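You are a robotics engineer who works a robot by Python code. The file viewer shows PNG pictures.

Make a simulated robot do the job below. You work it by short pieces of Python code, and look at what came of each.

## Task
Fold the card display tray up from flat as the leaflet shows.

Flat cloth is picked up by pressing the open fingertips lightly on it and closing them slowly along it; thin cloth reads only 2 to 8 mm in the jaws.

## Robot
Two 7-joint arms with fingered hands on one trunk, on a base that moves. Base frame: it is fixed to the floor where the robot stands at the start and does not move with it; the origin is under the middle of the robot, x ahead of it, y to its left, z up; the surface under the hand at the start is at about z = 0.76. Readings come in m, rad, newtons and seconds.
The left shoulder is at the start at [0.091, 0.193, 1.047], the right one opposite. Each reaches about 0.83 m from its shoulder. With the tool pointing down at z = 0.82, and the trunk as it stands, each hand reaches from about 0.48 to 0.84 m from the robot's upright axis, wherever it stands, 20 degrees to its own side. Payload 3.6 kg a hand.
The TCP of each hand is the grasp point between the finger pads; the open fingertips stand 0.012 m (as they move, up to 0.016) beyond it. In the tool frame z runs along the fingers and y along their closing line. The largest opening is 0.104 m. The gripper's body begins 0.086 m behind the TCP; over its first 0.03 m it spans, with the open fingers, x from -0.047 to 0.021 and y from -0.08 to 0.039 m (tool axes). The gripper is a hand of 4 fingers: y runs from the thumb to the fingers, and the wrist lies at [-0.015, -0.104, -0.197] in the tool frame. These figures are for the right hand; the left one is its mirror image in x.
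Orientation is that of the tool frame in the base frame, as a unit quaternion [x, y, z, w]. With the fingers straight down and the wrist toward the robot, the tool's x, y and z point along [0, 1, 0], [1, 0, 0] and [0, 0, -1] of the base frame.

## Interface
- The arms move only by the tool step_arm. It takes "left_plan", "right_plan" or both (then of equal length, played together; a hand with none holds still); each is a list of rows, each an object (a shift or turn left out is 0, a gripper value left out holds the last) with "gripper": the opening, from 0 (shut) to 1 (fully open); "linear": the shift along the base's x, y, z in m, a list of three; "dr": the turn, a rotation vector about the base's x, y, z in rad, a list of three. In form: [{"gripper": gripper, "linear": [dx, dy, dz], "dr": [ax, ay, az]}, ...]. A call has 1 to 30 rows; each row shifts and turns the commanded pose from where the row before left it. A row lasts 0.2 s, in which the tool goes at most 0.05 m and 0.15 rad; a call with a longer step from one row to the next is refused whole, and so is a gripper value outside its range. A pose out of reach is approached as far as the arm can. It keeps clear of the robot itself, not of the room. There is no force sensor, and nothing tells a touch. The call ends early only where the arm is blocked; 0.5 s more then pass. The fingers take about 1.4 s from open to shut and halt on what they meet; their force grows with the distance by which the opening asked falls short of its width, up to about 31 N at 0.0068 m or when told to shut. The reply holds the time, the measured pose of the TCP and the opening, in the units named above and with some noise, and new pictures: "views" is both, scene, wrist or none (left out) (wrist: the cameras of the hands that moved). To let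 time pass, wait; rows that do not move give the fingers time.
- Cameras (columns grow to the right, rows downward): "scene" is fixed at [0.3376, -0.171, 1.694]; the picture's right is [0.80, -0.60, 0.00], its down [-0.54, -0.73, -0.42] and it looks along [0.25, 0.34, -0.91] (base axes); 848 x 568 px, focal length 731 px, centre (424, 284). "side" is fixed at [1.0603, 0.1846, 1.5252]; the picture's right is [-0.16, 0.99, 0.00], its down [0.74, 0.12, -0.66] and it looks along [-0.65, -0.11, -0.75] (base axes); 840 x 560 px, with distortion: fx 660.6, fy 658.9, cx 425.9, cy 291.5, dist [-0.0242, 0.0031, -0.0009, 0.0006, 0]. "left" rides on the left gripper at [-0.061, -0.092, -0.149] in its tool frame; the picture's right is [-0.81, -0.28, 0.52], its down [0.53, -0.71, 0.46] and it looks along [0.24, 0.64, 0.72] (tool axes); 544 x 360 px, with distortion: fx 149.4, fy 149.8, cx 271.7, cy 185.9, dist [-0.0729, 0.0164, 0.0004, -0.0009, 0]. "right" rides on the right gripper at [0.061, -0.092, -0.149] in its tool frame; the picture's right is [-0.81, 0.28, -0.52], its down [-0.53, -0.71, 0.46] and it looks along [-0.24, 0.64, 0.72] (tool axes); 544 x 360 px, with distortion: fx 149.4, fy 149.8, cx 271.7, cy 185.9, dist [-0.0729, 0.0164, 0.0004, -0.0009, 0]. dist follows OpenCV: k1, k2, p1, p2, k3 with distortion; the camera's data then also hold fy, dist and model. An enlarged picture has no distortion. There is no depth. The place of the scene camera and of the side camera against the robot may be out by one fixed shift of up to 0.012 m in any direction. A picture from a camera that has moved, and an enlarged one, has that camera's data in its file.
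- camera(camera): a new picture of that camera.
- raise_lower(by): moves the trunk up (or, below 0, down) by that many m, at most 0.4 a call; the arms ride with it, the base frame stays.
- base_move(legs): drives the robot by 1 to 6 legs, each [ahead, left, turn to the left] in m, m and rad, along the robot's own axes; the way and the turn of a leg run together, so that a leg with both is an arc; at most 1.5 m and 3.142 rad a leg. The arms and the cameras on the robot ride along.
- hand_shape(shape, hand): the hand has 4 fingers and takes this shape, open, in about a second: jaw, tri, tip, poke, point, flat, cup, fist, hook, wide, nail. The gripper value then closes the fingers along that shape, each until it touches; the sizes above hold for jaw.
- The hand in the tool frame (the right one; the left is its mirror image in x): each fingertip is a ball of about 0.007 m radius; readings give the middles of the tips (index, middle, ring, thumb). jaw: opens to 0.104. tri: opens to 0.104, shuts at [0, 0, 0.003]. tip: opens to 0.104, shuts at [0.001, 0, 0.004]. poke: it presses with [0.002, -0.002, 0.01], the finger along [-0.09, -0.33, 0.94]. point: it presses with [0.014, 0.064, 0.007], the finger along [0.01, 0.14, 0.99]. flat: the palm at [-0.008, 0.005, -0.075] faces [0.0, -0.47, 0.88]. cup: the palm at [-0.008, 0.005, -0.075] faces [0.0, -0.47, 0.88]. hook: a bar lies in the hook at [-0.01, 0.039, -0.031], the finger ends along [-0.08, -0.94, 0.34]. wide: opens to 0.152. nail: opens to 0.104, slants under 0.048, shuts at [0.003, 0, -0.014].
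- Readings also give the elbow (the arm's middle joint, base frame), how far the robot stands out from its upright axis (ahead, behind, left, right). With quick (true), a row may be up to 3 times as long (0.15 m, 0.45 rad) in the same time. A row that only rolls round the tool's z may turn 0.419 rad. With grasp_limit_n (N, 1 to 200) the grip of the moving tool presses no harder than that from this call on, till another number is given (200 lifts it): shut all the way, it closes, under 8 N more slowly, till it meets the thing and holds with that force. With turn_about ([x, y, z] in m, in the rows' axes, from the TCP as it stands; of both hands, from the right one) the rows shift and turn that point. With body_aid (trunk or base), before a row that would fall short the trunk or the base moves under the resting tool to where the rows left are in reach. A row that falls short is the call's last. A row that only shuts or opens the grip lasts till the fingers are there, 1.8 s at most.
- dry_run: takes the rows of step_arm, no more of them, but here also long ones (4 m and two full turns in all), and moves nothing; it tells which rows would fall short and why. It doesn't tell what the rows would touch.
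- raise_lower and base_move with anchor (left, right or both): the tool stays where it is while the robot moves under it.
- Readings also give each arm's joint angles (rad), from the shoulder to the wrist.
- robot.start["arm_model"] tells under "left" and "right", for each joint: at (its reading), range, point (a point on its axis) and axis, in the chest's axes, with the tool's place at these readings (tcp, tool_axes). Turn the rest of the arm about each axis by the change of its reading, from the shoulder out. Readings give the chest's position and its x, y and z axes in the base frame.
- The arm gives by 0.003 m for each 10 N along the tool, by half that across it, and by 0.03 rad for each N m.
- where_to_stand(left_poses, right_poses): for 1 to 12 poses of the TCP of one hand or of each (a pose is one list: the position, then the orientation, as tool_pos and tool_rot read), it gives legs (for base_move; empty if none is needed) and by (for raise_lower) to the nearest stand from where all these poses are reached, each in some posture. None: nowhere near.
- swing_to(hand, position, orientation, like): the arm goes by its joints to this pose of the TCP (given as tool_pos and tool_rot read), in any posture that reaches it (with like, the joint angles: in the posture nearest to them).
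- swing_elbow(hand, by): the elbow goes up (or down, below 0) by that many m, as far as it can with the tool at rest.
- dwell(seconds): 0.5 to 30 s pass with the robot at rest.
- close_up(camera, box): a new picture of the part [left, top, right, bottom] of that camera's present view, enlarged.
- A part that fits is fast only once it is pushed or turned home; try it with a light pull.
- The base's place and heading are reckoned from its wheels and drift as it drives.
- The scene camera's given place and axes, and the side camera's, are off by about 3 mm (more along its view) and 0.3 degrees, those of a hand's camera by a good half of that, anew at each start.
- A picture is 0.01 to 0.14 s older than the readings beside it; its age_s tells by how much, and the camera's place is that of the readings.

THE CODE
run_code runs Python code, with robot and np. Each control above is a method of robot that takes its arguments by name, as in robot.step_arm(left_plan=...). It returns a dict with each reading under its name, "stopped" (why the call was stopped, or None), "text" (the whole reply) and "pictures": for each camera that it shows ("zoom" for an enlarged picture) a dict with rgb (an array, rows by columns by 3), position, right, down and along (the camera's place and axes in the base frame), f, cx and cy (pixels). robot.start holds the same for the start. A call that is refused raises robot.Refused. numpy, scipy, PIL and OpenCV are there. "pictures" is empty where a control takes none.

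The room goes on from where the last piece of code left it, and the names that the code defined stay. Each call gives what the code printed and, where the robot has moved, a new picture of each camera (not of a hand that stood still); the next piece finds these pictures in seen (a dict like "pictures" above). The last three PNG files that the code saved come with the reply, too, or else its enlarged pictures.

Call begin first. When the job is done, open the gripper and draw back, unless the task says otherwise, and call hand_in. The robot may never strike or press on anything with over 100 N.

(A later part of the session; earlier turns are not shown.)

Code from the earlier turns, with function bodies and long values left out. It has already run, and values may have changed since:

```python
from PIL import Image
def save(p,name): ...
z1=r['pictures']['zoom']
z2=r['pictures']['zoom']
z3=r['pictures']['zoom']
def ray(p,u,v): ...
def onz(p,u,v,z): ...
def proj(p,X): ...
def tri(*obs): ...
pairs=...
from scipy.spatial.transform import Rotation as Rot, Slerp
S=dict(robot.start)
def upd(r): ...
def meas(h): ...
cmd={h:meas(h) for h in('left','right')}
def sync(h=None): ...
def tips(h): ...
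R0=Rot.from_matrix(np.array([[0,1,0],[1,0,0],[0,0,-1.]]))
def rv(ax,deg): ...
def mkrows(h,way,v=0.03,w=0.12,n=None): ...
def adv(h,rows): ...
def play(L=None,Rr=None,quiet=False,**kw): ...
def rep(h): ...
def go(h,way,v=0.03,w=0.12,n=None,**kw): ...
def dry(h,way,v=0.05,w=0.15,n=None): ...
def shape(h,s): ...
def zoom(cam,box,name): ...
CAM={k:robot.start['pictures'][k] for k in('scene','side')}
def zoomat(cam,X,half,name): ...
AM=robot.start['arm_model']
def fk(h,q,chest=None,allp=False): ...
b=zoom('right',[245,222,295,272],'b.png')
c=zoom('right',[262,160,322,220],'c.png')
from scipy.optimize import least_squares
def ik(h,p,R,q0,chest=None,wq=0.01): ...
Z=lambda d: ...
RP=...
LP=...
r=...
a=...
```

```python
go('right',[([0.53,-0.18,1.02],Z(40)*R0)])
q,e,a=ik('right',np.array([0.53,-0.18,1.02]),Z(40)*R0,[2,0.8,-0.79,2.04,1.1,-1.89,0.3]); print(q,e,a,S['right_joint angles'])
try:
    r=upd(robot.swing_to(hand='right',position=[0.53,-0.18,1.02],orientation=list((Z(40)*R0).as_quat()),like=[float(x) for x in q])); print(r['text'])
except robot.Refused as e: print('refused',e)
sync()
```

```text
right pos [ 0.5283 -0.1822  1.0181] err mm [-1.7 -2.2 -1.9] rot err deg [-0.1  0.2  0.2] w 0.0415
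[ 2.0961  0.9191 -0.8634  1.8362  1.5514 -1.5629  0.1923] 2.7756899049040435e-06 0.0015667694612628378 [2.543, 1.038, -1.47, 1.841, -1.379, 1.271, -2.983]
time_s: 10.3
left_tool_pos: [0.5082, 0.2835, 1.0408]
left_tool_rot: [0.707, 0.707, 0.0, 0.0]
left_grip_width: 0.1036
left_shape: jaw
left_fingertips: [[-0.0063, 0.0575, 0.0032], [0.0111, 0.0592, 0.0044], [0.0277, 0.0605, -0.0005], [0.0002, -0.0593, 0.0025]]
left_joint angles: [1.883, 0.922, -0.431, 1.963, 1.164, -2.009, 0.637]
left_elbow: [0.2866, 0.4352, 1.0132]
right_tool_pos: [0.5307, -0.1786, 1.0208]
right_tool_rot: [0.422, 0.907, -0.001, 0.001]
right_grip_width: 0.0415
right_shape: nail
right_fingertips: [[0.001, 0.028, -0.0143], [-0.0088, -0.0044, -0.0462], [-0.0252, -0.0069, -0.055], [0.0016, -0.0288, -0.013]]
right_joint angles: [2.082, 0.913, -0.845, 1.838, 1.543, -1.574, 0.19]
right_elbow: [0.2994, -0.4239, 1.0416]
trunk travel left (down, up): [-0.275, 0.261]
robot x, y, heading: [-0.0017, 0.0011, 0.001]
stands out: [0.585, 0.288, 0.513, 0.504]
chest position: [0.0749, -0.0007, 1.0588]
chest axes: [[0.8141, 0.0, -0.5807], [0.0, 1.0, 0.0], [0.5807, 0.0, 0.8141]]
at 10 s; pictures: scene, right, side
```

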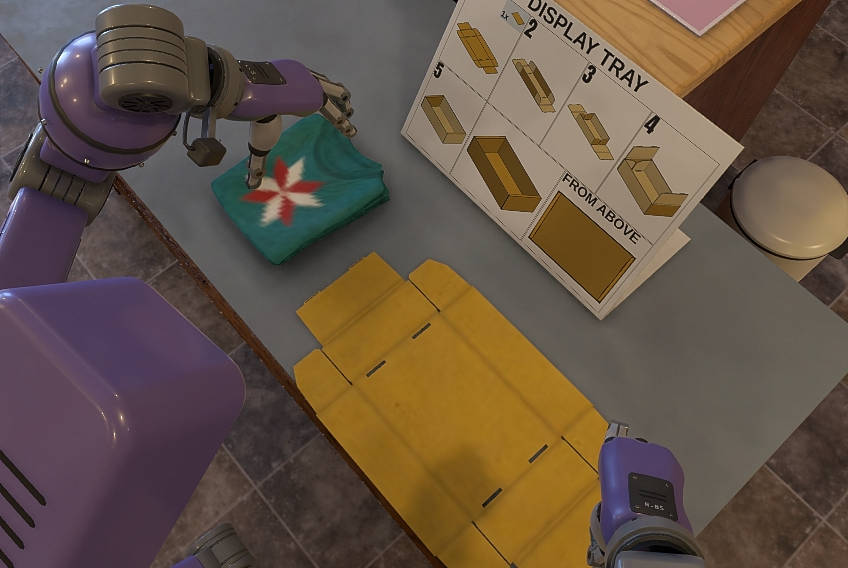

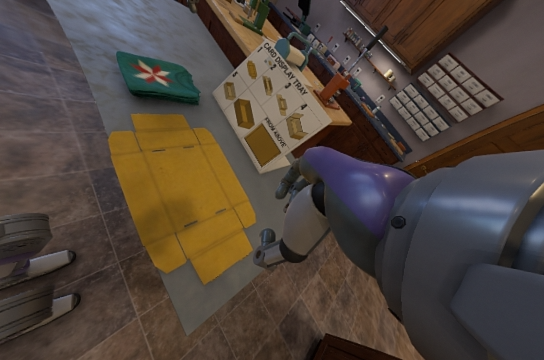

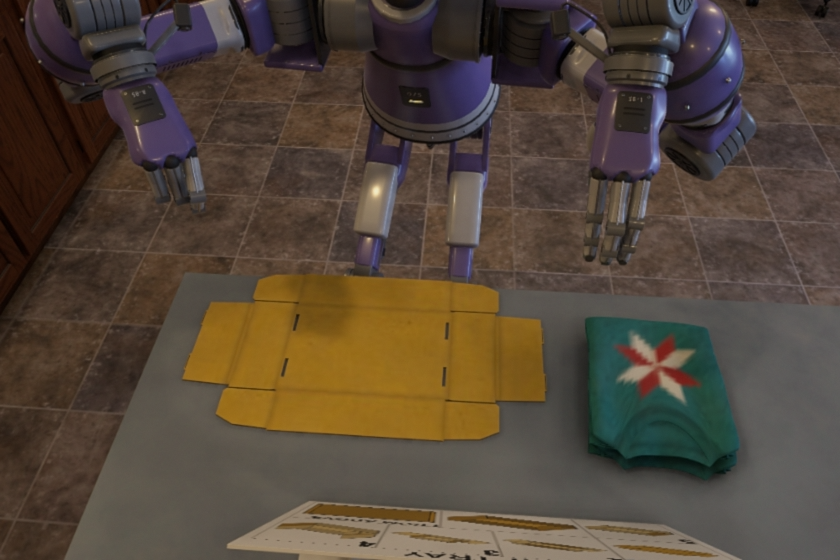

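```python
P=np.array([0.58,-0.02,1.0]); d=np.array(CAM['side']['position'])-P; d/=np.linalg.norm(d)
x=-d; y=np.array([-d[1],d[0],0]); y/=np.linalg.norm(y); Rs=Rot.from_matrix(np.c_[x,y,np.cross(x,y)])
print(dry('right',[(P,Rs)]))
go('right',[(P,Rs)]); upd(robot.dwell(seconds=0.5)); rep('right')
a=zoomat('side',meas('right')[0]+meas('right')[1].apply([0,0,-0.03]),70,'a.png'); print(proj(a,tips('right')),proj(a,meas('right')[0]),a['f']); print(S['right_fingertips'])
CAL=[]
pa=(a,meas('right'),tips('right'))
```

```text
every row is in reach
right fingertips at the last pose, as now bent (base frame): [[0.558, 0.001, 1.008], [0.556, -0.035, 1.039], [0.562, -0.036, 1.056], [0.581, -0.052, 1.008]]
right pos [ 0.5809 -0.0196  0.9992] err mm [ 0.9  0.4 -0.8] rot err deg [-0.1  0.1  0. ] w 0.0415
right pos [ 0.5807 -0.02    0.9994] err mm [ 0.7  0.  -0.6] rot err deg [-0.2  0.3 -0.2] w 0.0415
[[586.8171 343.272 ]
 [380.2392 197.9047]
 [355.5473 145.8138]
 [280.6741 401.4211]] [[449.9889 444.7892]] 3950.4
[[0.001, 0.028, -0.0143], [-0.0088, -0.0044, -0.0462], [-0.0252, -0.0069, -0.055], [0.0016, -0.0288, -0.013]]
at 14 s; pictures: scene, right, side, a.png
```

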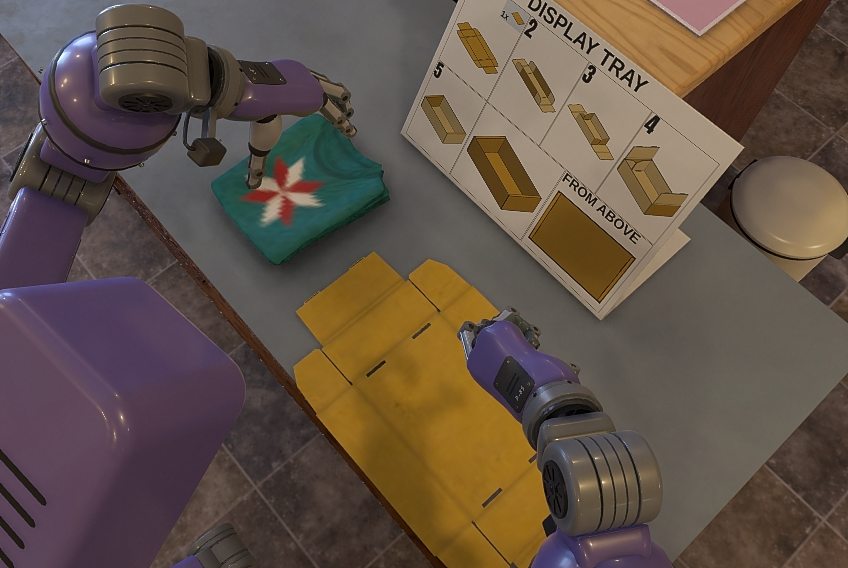

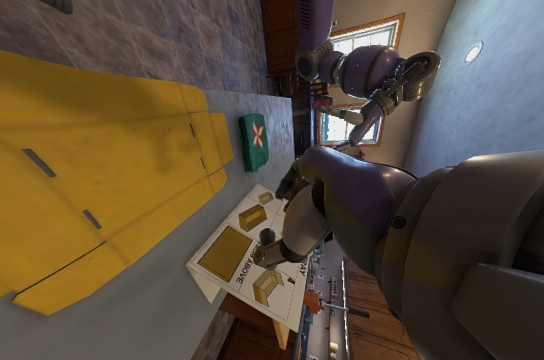

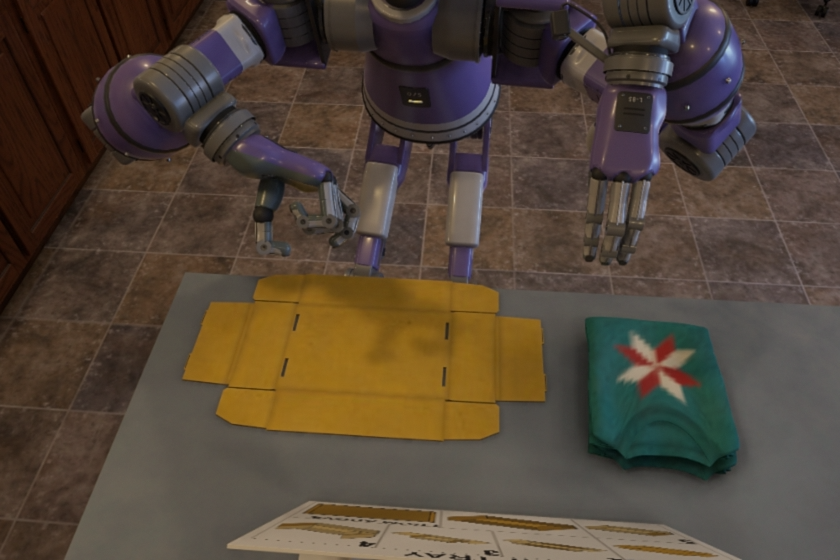

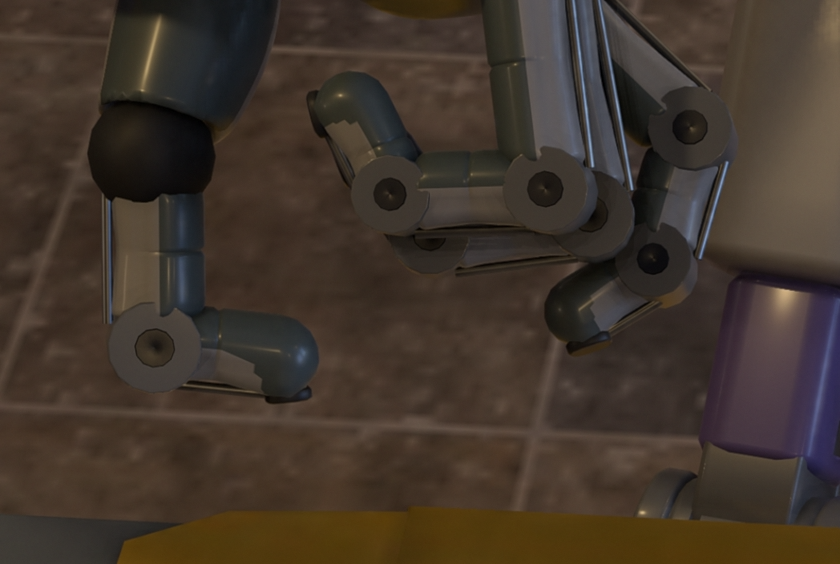

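```python
CAL.append(('side',a,tips('right')[0],(582,305)));CAL.append(('side',a,tips('right')[3],(279,356)));CAL.append(('side',a,tips('right')[2],(351,108)))
z=np.array([0.5,0.866,-0.25]);z/=np.linalg.norm(z); y=np.array([0.866,-0.5,0]); Rh=Rot.from_matrix(np.c_[np.cross(y,z),y,z])
print(dry('right',[([0.55,0.02,0.95],Rh),([0.55,0.02,0.86],Rh)]))
go('right',[([0.55,0.02,0.95],Rh),([0.55,0.02,0.86],Rh)]); upd(robot.dwell(seconds=0.7)); rep('right')
T=tips('right'); c=(T[0]+T[3])/2
a=zoomat('side',c,70,'a.png'); b=zoomat('scene',c,70,'b.png'); print(proj(a,T),proj(b,T))
```

```text
every row is in reach
right fingertips at the last pose, as now bent (base frame): [[0.567, -0.007, 0.864], [0.522, -0.021, 0.862], [0.513, -0.029, 0.849], [0.517, 0.022, 0.864]]
right pos [0.5513 0.0195 0.8591] err mm [ 1.3 -0.5 -0.9] rot err deg [ 0.  -0.1 -0.2] w 0.0415
right pos [0.5514 0.0196 0.8593] err mm [ 1.4 -0.4 -0.7] rot err deg [ 0.  -0.1 -0.2] w 0.0415
[[328.342  364.0726]
 [323.8632 203.0277]
 [297.7496 209.2283]
 [515.1582 208.1226]] [[568.5076 273.8807]
 [427.7496 459.5782]
 [419.5881 542.8666]
 [279.5752 297.5996]]
at 20 s; pictures: scene, right, side, a.png, b.png
```

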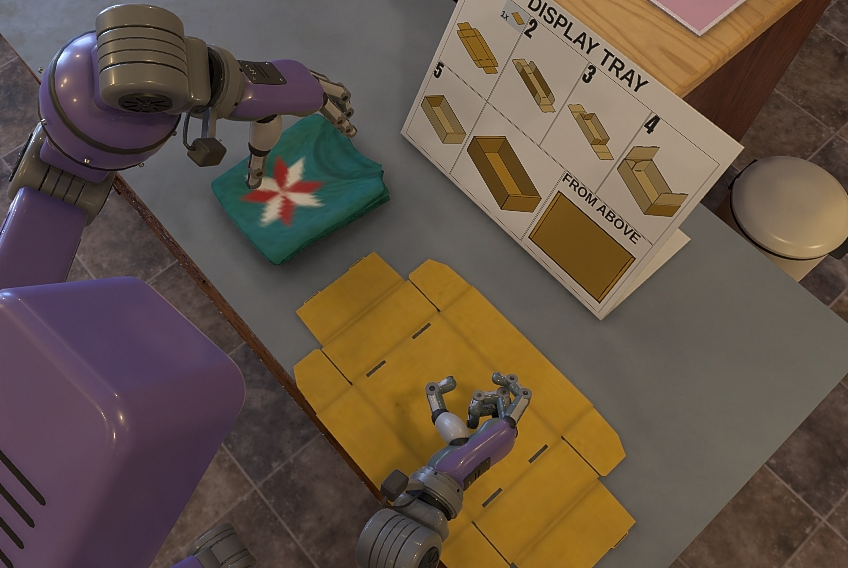

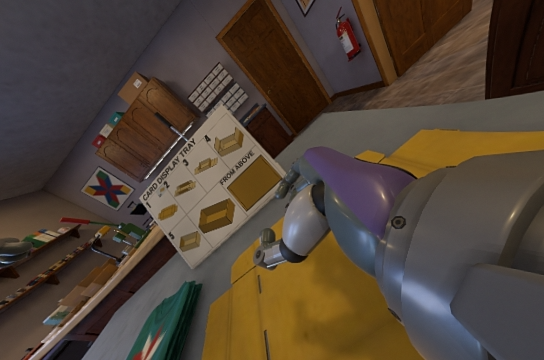

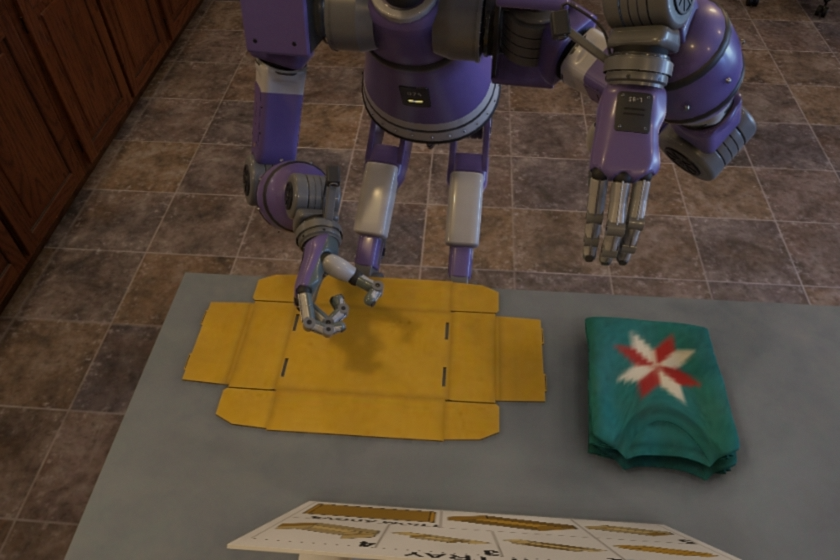

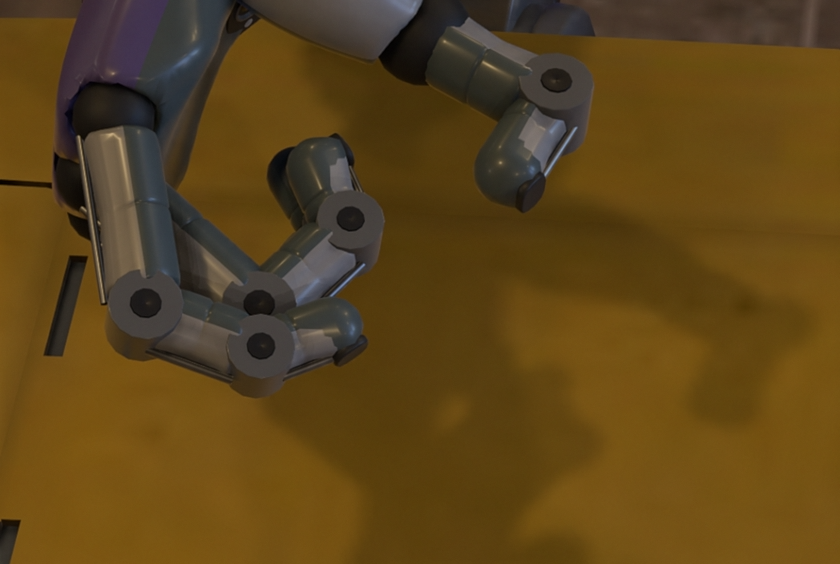

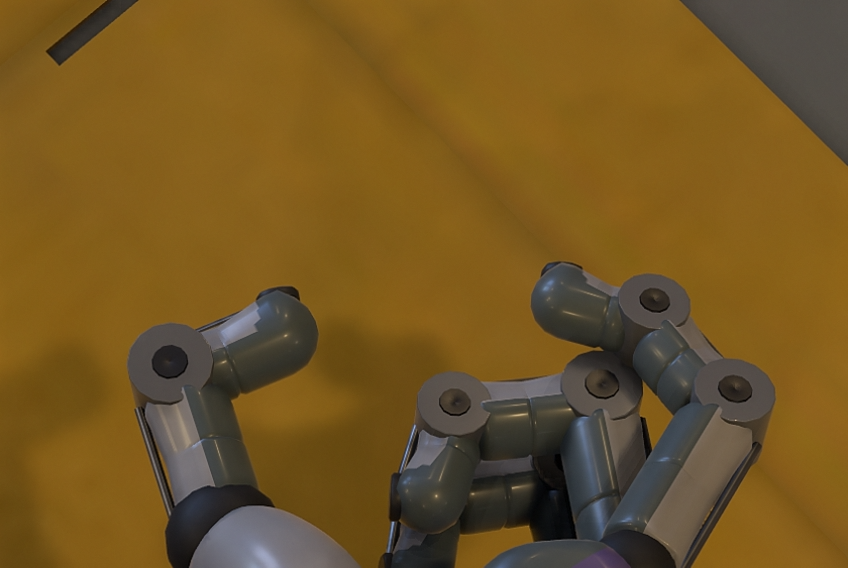

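```python
CAL+=[('side',a,T[0],(331,328)),('side',a,T[3],(508,176)),('side',a,T[1],(318,167)),('scene',b,T[0],(566,301)),('scene',b,T[3],(280,333)),('scene',b,T[1],(431,499))]
def corr(p,c):
    q=dict(p); Rr=Rot.from_rotvec(c[3:6]); q['position']=np.array(p['position'])+c[:3]
    for k in('right','down','along'): q[k]=Rr.apply(p[k])
    return q
def res(x):
    C={'side':x[:6],'scene':x[6:12]}; sh=x[12:15]; zt=x[15]; r=[]
    for cam,p,X,uv in CAL: r+=list((proj(corr(p,C[cam]),X)[0]-uv)/4)
    for k,(ua,ub) in pairs.items():
        r+=list((onz(corr(z2,C['side']),*ua,zt)-onz(corr(z3,C['scene']),*ub,zt))[:2]/0.001)
    for cam in C: r+=list((C[cam][:3]-sh)/0.003)+list(C[cam][3:]/np.radians(0.25))
    r+=list(sh/0.008)
    return np.array(r)
s=least_squares(res,np.r_[np.zeros(15),0.762]); print(s.x, np.round(res(s.x),1))
CC={'side':s.x[:6],'scene':s.x[6:12]}; zt=s.x[15]
def zoom(cam,box,name):
    r=robot.close_up(camera=cam,box=[int(x) for x in box]); p=r['pictures']['zoom']; save(p,name)
    return corr(p,CC[cam]) if cam in CC else p
CAM={k:corr(robot.start['pictures'][k],CC[k]) for k in CC}
Z1,Z2,Z3=corr(z1,CC['side']),corr(z2,CC['side']),corr(z3,CC['scene'])
PT={k:(onz(Z2,*ua,zt)+onz(Z3,*ub,zt))/2 for k,(ua,ub) in pairs.items()}
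for k,ua in {'R flap near':(255,147),'R flap far':(174,365),'R slit near':(501,149),'R slit far':(437,393),'R wall near':(523,68),'R wall far':(410,505),'R ear near tip':(388,84),'R ear far tip':(268,461),'table corner':(182,64),'table side':(0,487),'R spine1':(379,147),'R slot a':(504,181),'R slot b':(485,226),'R slot c':(472,304),'R slot d':(451,355)}.items(): PT[k]=onz(Z1,*ua,zt)
for k,ua in {'L spine1 near':(436,160),'L spine1 far':(435,422),'L spine2':(449,290),'L tab':(587,365),'L table edge':(445,86),'L table edge2':(839,104),'L ear end':(447,432),'L slot':(278,374),'shirt':(712,400)}.items(): PT[k]=onz(Z2,*ua,zt)
C0=(PT['slit far in']+PT['slit near in']+PT['R slit near']+PT['R slit far'])/4
dv=PT['wall far corner']+PT['wall near corner']-PT['R wall near']-PT['R wall far']; yaw0=np.degrees(np.arctan2(-dv[0],dv[1])); print(C0,yaw0)
for k,v in PT.items(): print(k,v,np.round(Z(-yaw0).apply(v-C0)[:2]*1000,1))
```

```text
[ 0.0076  0.0018 -0.0029 -0.0008 -0.0002 -0.0018  0.0055  0.0034 -0.0032  0.0027  0.0004  0.0017  0.0061  0.0025 -0.0029  0.7621] [ 0.2 -0.3 -0.3  1.4  0.3 -0.6 -1.4 -0.1  0.8 -0.7  0.7  0.4  1.1  1.6 -0.2 -0.5 -0.7 -1.   0.3  0.1  0.2 -0.1 -1.2  0.6 -0.2  0.7  0.1  0.1 -0.  -0.5  0.5
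  0.2  0.8 -0.6 -0.2  0.2 -0.5 -0.3  0.5 -0.2 -0.  -0.2 -0.  -0.4 -0.2  0.3 -0.1  0.6  0.1  0.4  0.8  0.3 -0.4]
[0.5254 0.0142 0.7621] 5.222126839659648
flapcorner far [0.5735 0.2682 0.7621] [ 71.1 248.5]
flapcorner near [0.4329 0.2556 0.7621] [-70.1 248.8]
slit far in [0.5927 0.1365 0.7621] [ 78.2 115.7]
slit near in [0.4372 0.1224 0.7621] [-78.  115.8]
ear far tip [0.6296 0.2113 0.7621] [121.7 186.8]
ear near tip [0.3881 0.1892 0.7621] [-120.7  186.8]
wall far corner [0.6533 0.1418 0.7621] [139.1 115.5]
wall near corner [0.3773 0.1167 0.7621] [-138.1  115.5]
slot far a [0.571  0.1328 0.7621] [ 56.3 114. ]
slot near a [0.4591 0.1224 0.7621] [-56.1 113.7]
R flap near [ 0.4778 -0.2398  0.7621] [ -70.4 -248.6]
R flap far [ 0.6183 -0.2267  0.7621] [  70.6 -248.3]
R slit near [ 0.4581 -0.108   0.7621] [ -78.1 -115.5]
R slit far [ 0.6134 -0.0942  0.7621] [  77.8 -116. ]
R wall near [ 0.3983 -0.1128  0.7621] [-138.1 -114.9]
R wall far [ 0.6743 -0.0877  0.7621] [ 139.  -115.1]
R ear near tip [ 0.422  -0.1838  0.7621] [-120.9 -187.7]
R ear far tip [ 0.6624 -0.1613  0.7621] [ 120.5 -187.2]
table corner [ 0.4257 -0.3033  0.7621] [-128.1 -307.1]
table side [ 0.6955 -0.2796  0.7621] [ 142.7 -308.1]
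R spine1 [ 0.4672 -0.1736  0.7621] [ -75.  -181.7]
R slot a [ 0.4795 -0.1     0.7621] [ -56.  -109.5]
R slot b [ 0.5105 -0.1011  0.7621] [ -25.3 -113.5]
R slot c [ 0.5597 -0.0931  0.7621] [  24.4 -110. ]
R slot d [ 0.5911 -0.0942  0.7621] [  55.6 -113.9]
L spine1 near [0.4325 0.1888 0.7621] [-76.6 182.4]
L spine1 far [0.5859 0.2022 0.7621] [ 77.4 181.7]
L spine2 [0.5117 0.2022 0.7621] [  3.5 188.4]
L tab [0.5441 0.2689 0.7621] [ 41.9 251.9]
L table edge [0.3818 0.189  0.7621] [-127.   187.1]
L table edge2 [0.362  0.3912 0.7621] [-128.3  390.3]
L ear end [0.5902 0.208  0.7621] [ 82.2 187.1]
L slot [0.5717 0.1284 0.7621] [ 56.5 109.5]
shirt [0.5542 0.3259 0.7621] [ 57.1 307.8]
at 20 s; pictures: none, as the robot has not moved
```

```python
TZ=0.760
TR={'c':C0[:2].copy(),'yaw':yaw0}
def Wp(u,v,z): return np.r_[TR['c'],TZ]+Z(TR['yaw']).apply(np.array([u,v,z])/1000.)
def Tp(X): return np.round(Z(-TR['yaw']).apply(np.array(X)-np.r_[TR['c'],TZ])*1000,1)
def ori(yaw,pitch=0,roll=0):
    # yaw about z in tray frame; pitch>0: fingers point more along tool y (wrist lower); roll about tool y heading
    return Z(TR['yaw']+yaw)*rv([1,0,0],roll)*rv([0,-1,0],pitch)*R0
def at(X,R,off): return (np.array(X)-R.apply(off),R)
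go('right',[([0.50,-0.05,0.95],Rh),([0.48,-0.20,0.95],ori(30,10))])
print(dry('left',[(Wp(-10,62,120),ori(-90)),(Wp(-10,62,13),ori(-90))]))
go('left',[(Wp(-10,62,120),ori(-90),0.62)])
go('left',[(Wp(-10,62,25),ori(-90))],v=0.02); upd(robot.dwell(seconds=0.5))
print(S['left_fingertips'],Tp(tips('left')))
for z in (18,15,13,11,9):
    go('left',[(Wp(-10,62,z),ori(-90))],quiet=True); upd(robot.dwell(seconds=0.5)); rep('left'); print(z,Tp(meas('left')[0]),Tp(tips('left'))[:,2],S['left_fingertips'])
```

```text
right pos [ 0.5087 -0.0444  0.9392] err mm [ 28.7 155.6 -10.8] rot err deg [ 78.2  12.2 -48.5] w 0.0415
every row is in reach
left fingertips at the last pose, as now bent (base frame): [[0.51, 0.016, 0.771], [0.527, 0.017, 0.77], [0.544, 0.017, 0.774], [0.505, 0.133, 0.772]]
left pos [0.5093 0.0738 0.8799] err mm [-0.5 -1.2 -0.1] rot err deg [ 0.  -0.1 -0.1] w 0.066
left pos [0.5105 0.0754 0.7861] err mm [0.7 0.4 1.1] rot err deg [ 0.  -0.1  0.3] w 0.066
[[-0.0054, 0.0387, 0.0048], [0.0104, 0.039, 0.0037], [0.0269, 0.0399, 0.0], [-0.0002, -0.04, 0.0025]] [[-14.4  23.6  21.1]
 [  1.4  23.4  22.2]
 [ 17.9  22.5  26. ]
 [ -9.6 102.3  23.4]]
left pos [0.509  0.0746 0.7774] err mm [-0.8 -0.4 -0.6] rot err deg [ 0.  -0.1  0.3] w 0.066
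18 [-10.8  61.6  17.4] [12.6 13.7 17.5 14.9] [[-0.0054, 0.0387, 0.0048], [0.0104, 0.039, 0.0037], [0.0269, 0.0399, 0.0], [-0.0002, -0.04, 0.0025]]
left pos [0.5089 0.0734 0.776 ] err mm [-0.9 -1.6  1. ] rot err deg [ 0.  -0.1  0.3] w 0.066
15 [-11.   60.5  16. ] [11.2 12.3 16.1 13.5] [[-0.0054, 0.0387, 0.0048], [0.0104, 0.039, 0.0037], [0.0269, 0.0399, 0.0], [-0.0002, -0.04, 0.0025]]
left pos [0.51   0.075  0.7753] err mm [ 0.2 -0.   2.3] rot err deg [-0.1 -0.   0.2] w 0.0649
13 [-9.8 62.  15.3] [10.6 11.7 15.4 12.7] [[-0.0054, 0.0387, 0.0048], [0.0105, 0.0393, 0.0037], [0.0269, 0.0399, 0.0], [-0.0002, -0.04, 0.0025]]
left pos [0.5101 0.0733 0.7757] err mm [ 0.3 -1.7  4.7] rot err deg [-0.3 -0.2  0.1] w 0.0644
11 [-9.8 60.3 15.7] [11.1 12.5 16.  12.6] [[-0.0054, 0.0387, 0.0048], [0.0119, 0.0394, 0.0035], [0.0269, 0.0399, 0.0], [0.0005, -0.0406, 0.0029]]
left pos [0.5104 0.0734 0.7755] err mm [ 0.6 -1.6  6.5] rot err deg [-0.3 -0.4 -0.1] w 0.0656
9 [-9.5 60.3 15.5] [10.9 12.3 15.9 12.5] [[-0.0054, 0.0387, 0.0048], [0.0119, 0.0394, 0.0035], [0.0269, 0.0399, 0.0], [0.0001, -0.0402, 0.0027]]
at 32 s; pictures: scene, right, left, side
```

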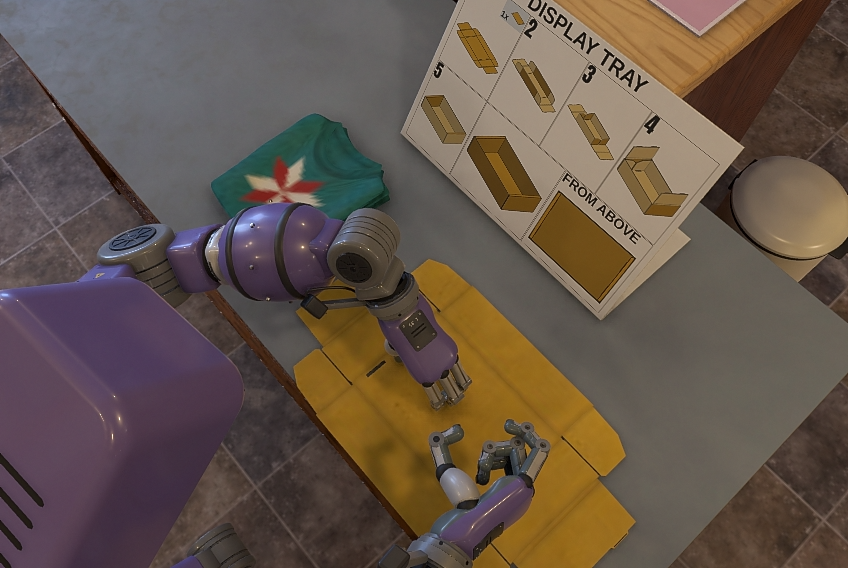

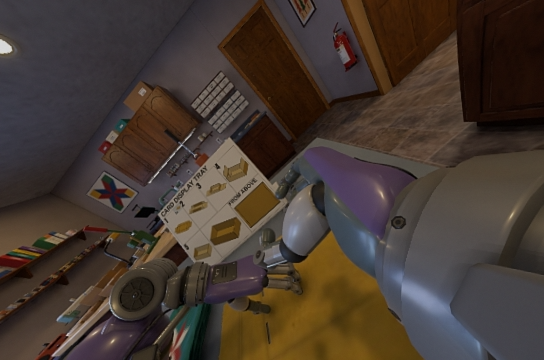

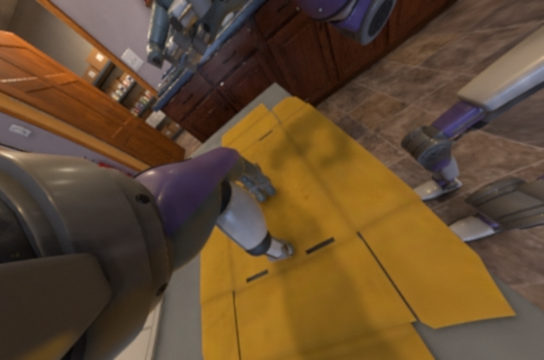

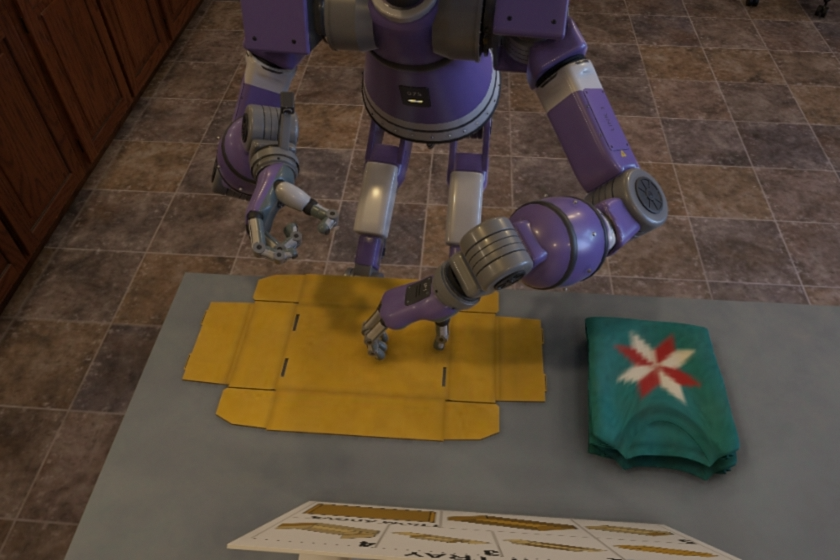

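```python
_play=play
def play(L=None,Rr=None,quiet=False,tol=0.014,**kw):
    n=max(len(L or []),len(Rr or [])); z={'linear':[0,0,0]}
    if L: L=L+[z]*(n-len(L))
    if Rr: Rr=Rr+[z]*(n-len(Rr))
    for i in range(0,n,30):
        r=_play(L[i:i+30] if L else None,Rr[i:i+30] if Rr else None,quiet=True,**kw)
        extra=[l for l in r['text'].split('\n') if not l.startswith(('time_s','left_','right_','trunk travel','robot x','stands out','chest '))]
        if extra: print('  NOTE:',extra)
        for h,pl in(('left',L),('right',Rr)):
            if pl:
                p,R=meas(h)
                if np.linalg.norm(p-cmd[h][0])>tol or (R*cmd[h][1].inv()).magnitude()>0.12 or any('short' in l for l in extra):
                    rep(h); sync(h); raise RuntimeError('fell short '+h)
    if not quiet:
        for h,pl in(('left',L),('right',Rr)):
            if pl: rep(h)
    return r
def rep(h):
    p,R=meas(h); print(h,'T',Tp(p),'err mm',np.round(Z(-TR['yaw']).apply(p-cmd[h][0])*1000,1),'rot err',np.round(np.degrees((R*cmd[h][1].inv()).as_rotvec()),1),'w',S[h+'_grip_width'],'q',S[h+'_joint angles'])
sync('right')
go('left',[(Wp(-10,62,12.5),ori(-90))])
rep('right'); print(S['right_elbow'])
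print(dry('right',[([0.52,-0.18,0.95],ori(30,10))]))
print(dry('right',[([0.56,-0.10,0.95],None),([0.56,-0.18,0.95],ori(30,10))]))
```

```text
NOTE: ["left joints allow a turn about the tool's z of: [2.618, -2.269]"]
left T [-10.1  60.7  15.7] err mm [-0.1 -1.3  3.2] rot err [-0.3 -0.2  0.1] w 0.0643 q [1.452, 0.616, -0.768, 1.747, 1.415, -1.415, -0.653]
right T [-24.  -56.7 179.2] err mm [ 0.3  0.1 -0.1] rot err [0. 0. 0.] w 0.0415 q [0.815, 0.389, -0.339, 2.51, 0.183, -1.152, 1.752]
[0.1758, -0.3007, 0.7644]
every row is in reach
right fingertips at the last pose, as now bent (base frame): [[0.542, -0.163, 0.969], [0.517, -0.193, 0.996], [0.523, -0.208, 1.003], [0.496, -0.196, 0.959]]
every row is in reach
right fingertips at the last pose, as now bent (base frame): [[0.582, -0.164, 0.968], [0.558, -0.193, 0.995], [0.563, -0.209, 1.003], [0.536, -0.196, 0.959]]
at 33 s; pictures: scene, side
```

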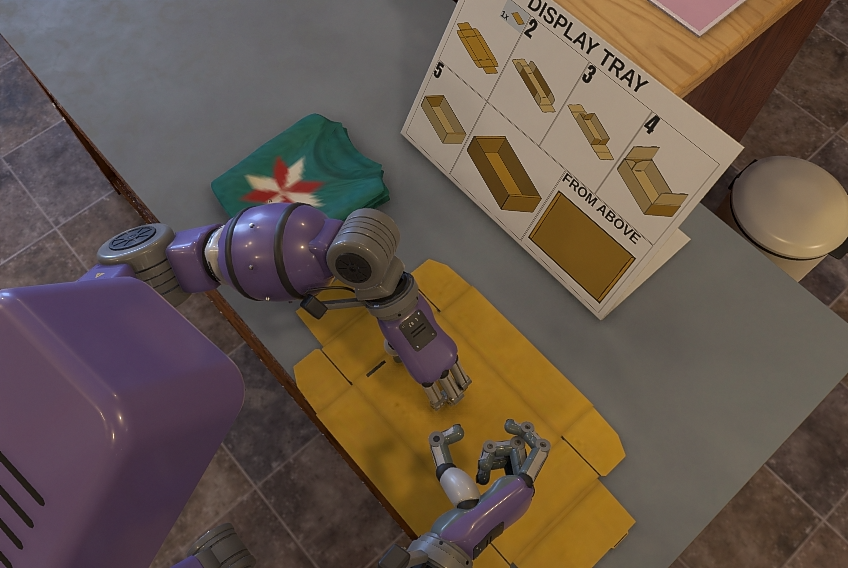

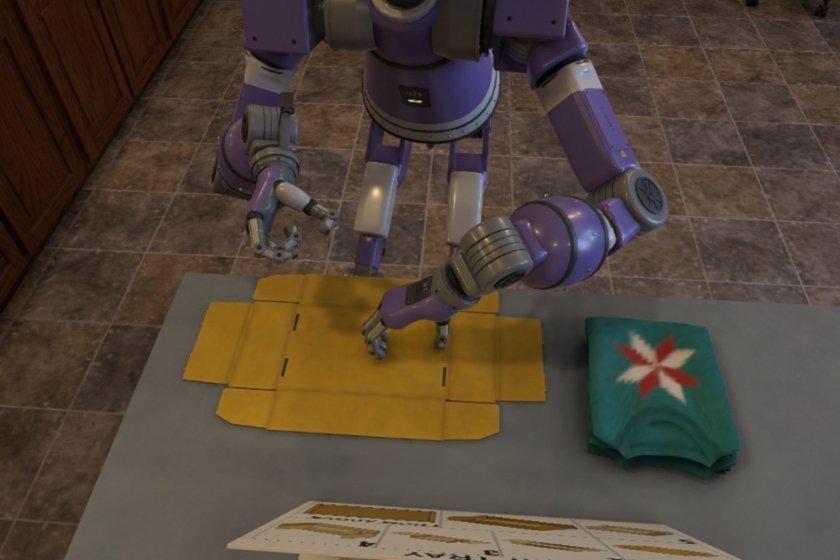

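```python
_p2=play
def play(L=None,Rr=None,quiet=False,tol=0.014,**kw):
    n=max(len(L or []),len(Rr or [])); z={'linear':[0,0,0]}
    if L: L=L+[z]*(n-len(L))
    if Rr: Rr=Rr+[z]*(n-len(Rr))
    for i in range(0,n,30):
        r=_play(L[i:i+30] if L else None,Rr[i:i+30] if Rr else None,quiet=True,**kw)
        extra=[l for l in r['text'].split('\n') if not l.startswith(('time_s','left_','right_','trunk travel','robot x','stands out','chest ','left joints allow','right joints allow'))]
        if extra: print('  NOTE:',extra)
        for h,pl in(('left',L),('right',Rr)):
            if pl:
                p,R=meas(h)
                if np.linalg.norm(p-cmd[h][0])>tol or (R*cmd[h][1].inv()).magnitude()>0.12 or any('short' in l for l in extra):
                    rep(h); sync(h); raise RuntimeError('fell short '+h)
    if not quiet:
        for h,pl in(('left',L),('right',Rr)):
            if pl: rep(h)
    return r
go('right',[([0.56,-0.10,0.95],None),([0.54,-0.20,0.93],ori(50,15))])
go('left',[(Wp(-25,62,13.5),ori(-90))],v=0.003)
a=zoomat('side',Wp(-15,-130,0),110,'a.png')
TH=np.array([0.0016,-0.0288,-0.013]); IX=np.array([0.001,0.028,-0.0143])
for yw,pt in((30,25),(45,25),(55,25)):
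    R=ori(yw,pt); print(yw,dry('right',[at(Wp(-175,-60,60),R,TH),at(Wp(-175,-60,-12),R,TH),at(Wp(-145,-60,-12),R,TH),at(Wp(-100,-60,55),R,TH)],n=1))
```

```text
right T [  -2.2 -214.5  172.6] err mm [2.7 0.2 2.6] rot err [-0.2  0.   0.2] w 0.0415 q [1.511, 1.019, -0.504, 1.862, 1.649, -1.237, -0.337]
left T [-23.3  59.9  14.4] err mm [ 1.7 -2.1  0.9] rot err [-0.1 -0.2  0.3] w 0.0638 q [1.429, 0.637, -0.766, 1.812, 1.407, -1.414, -0.613]
30 right hand would fall short: row 1, 2, 3 (row 1: joint 4 at its end (1 is at the shoulder); short by 0.089 m and 0.14 rad; another posture of the arm reaches the last pose; with body_aid the robot looks for a place from which the rows are in reach)
right fingertips at the last pose, as now bent (base frame): [[0.476, -0.025, 0.84], [0.447, -0.058, 0.857], [0.451, -0.075, 0.863], [0.434, -0.055, 0.816]]
45 right hand would fall short: row 1, 2 (row 1: joint 4 at its end (1 is at the shoulder); short by 0.06 m and 0.052 rad; another posture of the arm reaches the last pose; with body_aid the robot looks for a place from which the rows are in reach)
right fingertips at the last pose, as now bent (base frame): [[0.467, -0.015, 0.84], [0.447, -0.054, 0.857], [0.456, -0.069, 0.863], [0.434, -0.055, 0.816]]
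55 right hand would fall short: row 1 (row 1: joint 4 at its end (1 is at the shoulder); short by 0.023 m and 0.017 rad; another posture of the arm reaches the last pose; with body_aid the robot looks for a place from which the rows are in reach)
right fingertips at the last pose, as now bent (base frame): [[0.46, -0.01, 0.84], [0.447, -0.052, 0.857], [0.458, -0.065, 0.863], [0.434, -0.055, 0.816]]
at 38 s; pictures: scene, right, left, side, a.png
```

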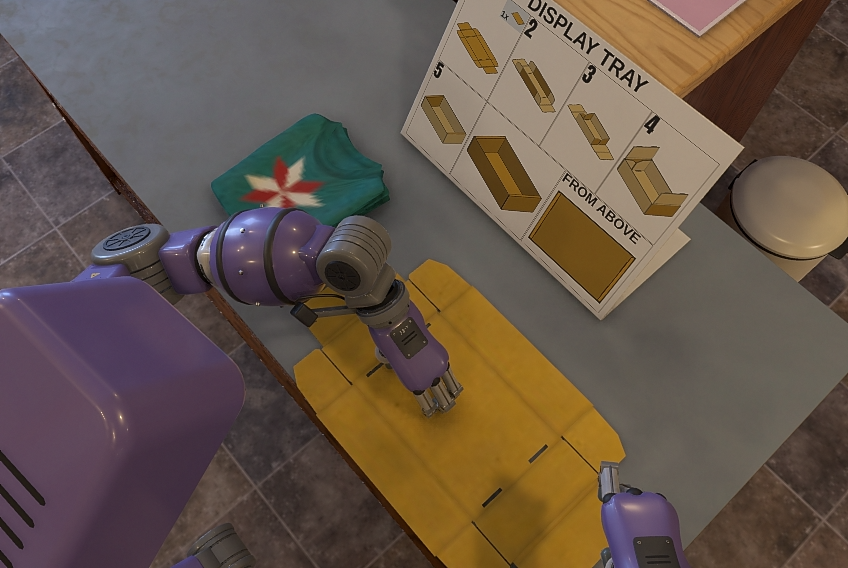

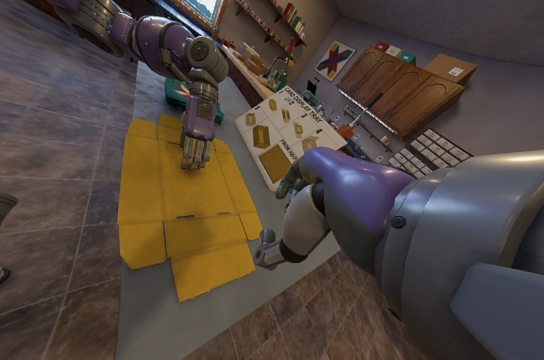

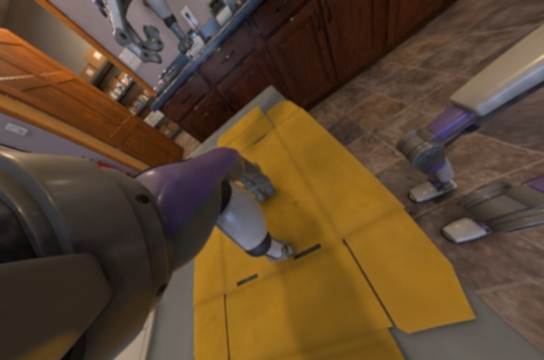

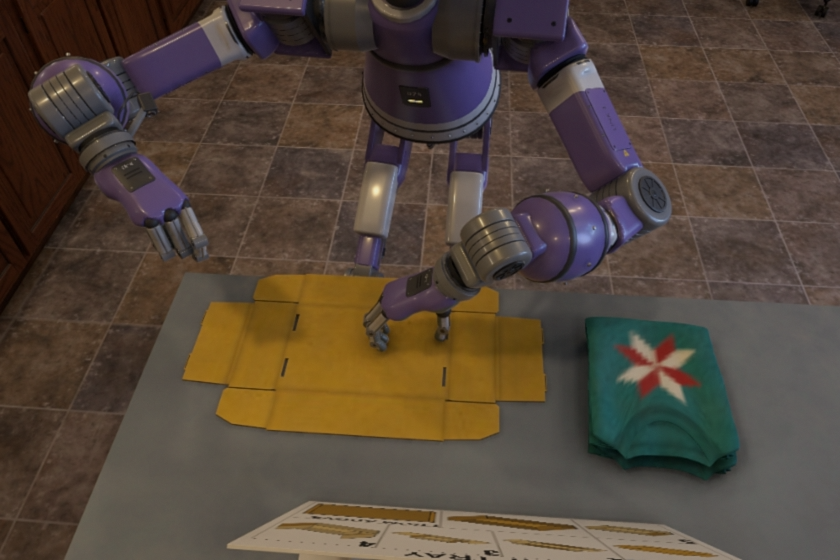

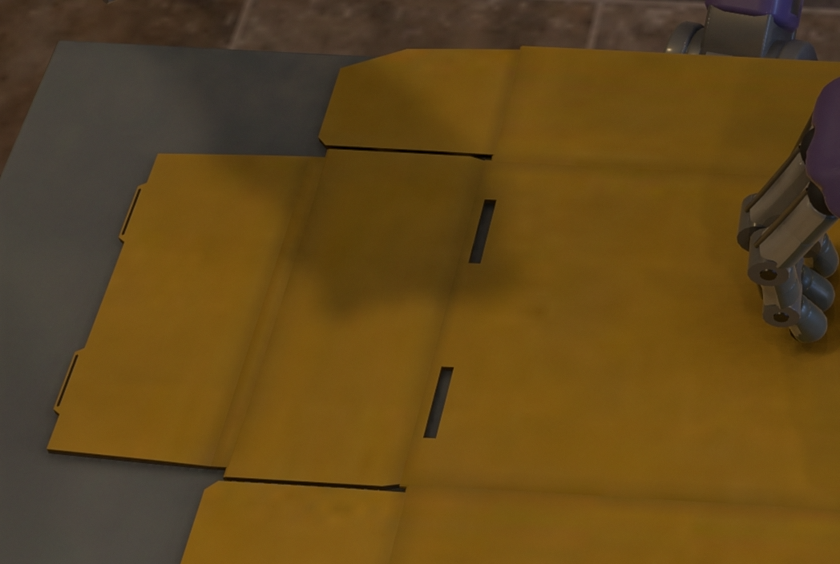

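```python
TZ=0.7613
go('left',[(Wp(-25,62,20),ori(-90)),(Wp(-8,62,20),ori(-90)),(Wp(-8,62,10.5),ori(-90))],v=0.005)
RN=ori(62,28); vN=-70
way=[at(Wp(-158,vN,50),RN,TH),at(Wp(-158,vN,-10),RN,TH)]
print(dry('right',way))
go('right',way[:1]); go('right',way[1:],v=0.012)
go('right',[at(Wp(-141,vN,-10),RN,TH)],v=0.005); upd(robot.dwell(seconds=0.5))
print(Tp(tips('right')))
a=zoom('right',[200,170,340,300],'a.png'); b=zoomat('scene',Wp(-138,vN,0),70,'b.png')
```

```text
left T [-8.3 62.2 13.5] err mm [-0.3  0.2  3. ] rot err [-0.2 -0.2  0.3] w 0.0636 q [1.452, 0.613, -0.764, 1.738, 1.414, -1.419, -0.658]
every row is in reach
right fingertips at the last pose, as now bent (base frame): [[0.397, -0.024, 0.78], [0.389, -0.068, 0.794], [0.402, -0.08, 0.799], [0.377, -0.07, 0.753]]
right T [-139.8  -42.4   52.5] err mm [2.  0.5 0.5] rot err [-0.1 -0.3  0. ] w 0.0415 q [0.935, 1.028, -0.613, 2.429, 1.229, -0.681, -0.195]
right T [-139.1  -42.3   -7.8] err mm [2.7 0.6 0.2] rot err [ 0.1 -0.1 -0.1] w 0.0415 q [0.84, 0.993, -0.698, 2.314, 1.21, -0.564, -0.367]
right T [-123.3  -42.4   -7.4] err mm [1.5 0.5 0.6] rot err [ 0.1 -0.1 -0.1] w 0.0418 q [0.89, 0.962, -0.709, 2.265, 1.25, -0.59, -0.394]
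[[-115.6  -26.    18. ]
 [-127.6  -69.    31.1]
 [-116.1  -82.4   37.7]
 [-141.3  -69.9   -7.5]]
at 45 s; pictures: scene, right, left, side, a.png, b.png
```

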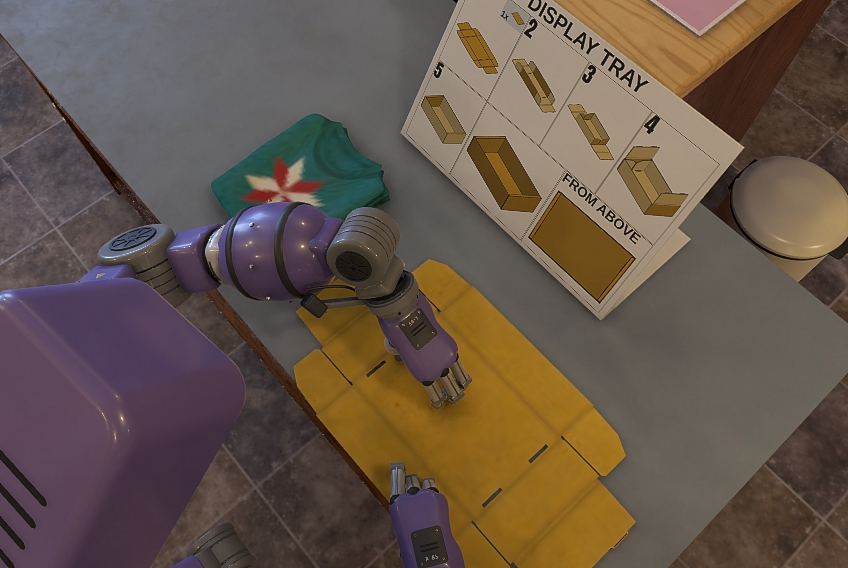

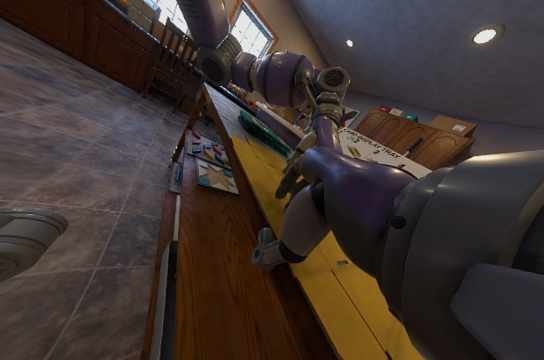

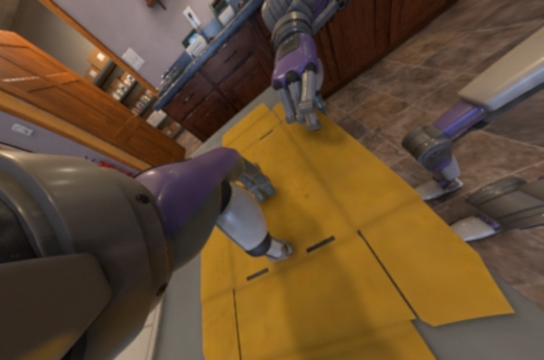

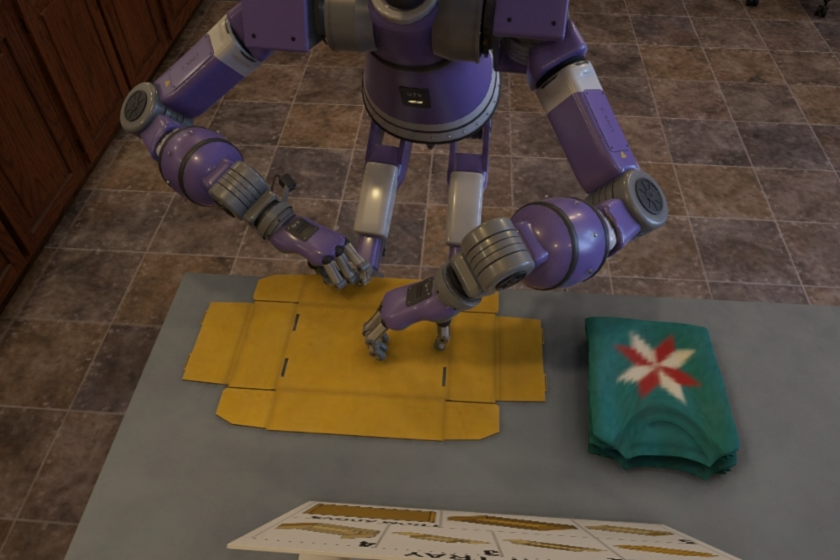

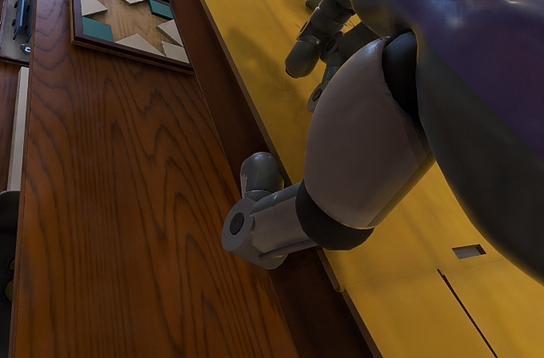

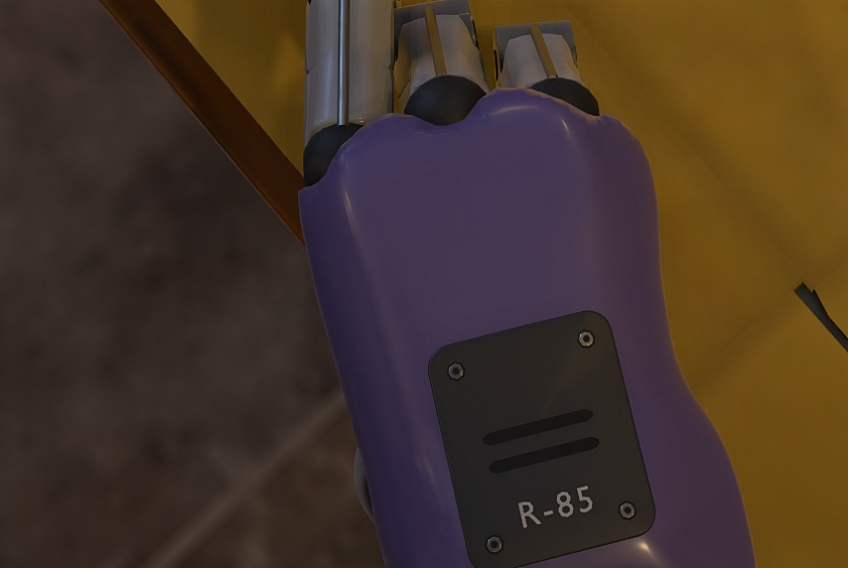

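```python
from PIL import ImageDraw
def overlay(p,polys,name,pts=None,scale=1):
    im=Image.fromarray(np.asarray(p['rgb']).astype('uint8'))
    if scale!=1: im=im.resize((int(im.width*scale),int(im.height*scale)),Image.LANCZOS)
    d=ImageDraw.Draw(im)
    for pl,col in polys:
        pl=np.array(pl); P=np.concatenate([np.linspace(pl[i],pl[i+1],12) for i in range(len(pl)-1)])
        ok=(P-p['position'])@np.array(p['along'])>0.01
        uv=(proj(p,P[ok])+0.5)*scale; d.line([tuple(x) for x in uv],fill=col,width=1)
    if pts is not None:
        for u,v in (proj(p,pts)+0.5)*scale: d.ellipse([u-2,v-2,u+2,v+2],outline='cyan')
    im.save(name)
def bright(p,g=1.6):
    q=dict(p); q['rgb']=np.clip(255*(np.asarray(p['rgb'])/255.)**(1/g),0,255).astype('uint8'); return q
a=zoom('right',[225,200,315,290],'a.png')
overlay(bright(a),[([Wp(-138.5,-115,2),Wp(-138.5,115,2)],'red'),([Wp(-128,-200,0),Wp(-128,115,0)],'lime')],'a.png',tips('right'),1.6)
b=zoom('scene',[270,330,390,450],'b.png')
overlay(bright(b),[([Wp(-138.5,-115,2),Wp(-138.5,115,2)],'red'),([Wp(-128,-200,0),Wp(-128,315,0)],'lime'),([Wp(-128,-200,-30),Wp(-128,315,-30)],'blue')],'b.png')
print(S['right_fingertips'])
```

```text
[[0.001, 0.028, -0.0143], [-0.0088, -0.0044, -0.0462], [-0.0252, -0.0069, -0.055], [0.003, -0.0288, -0.0155]]
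at 45 s; pictures: a.png, b.png
```

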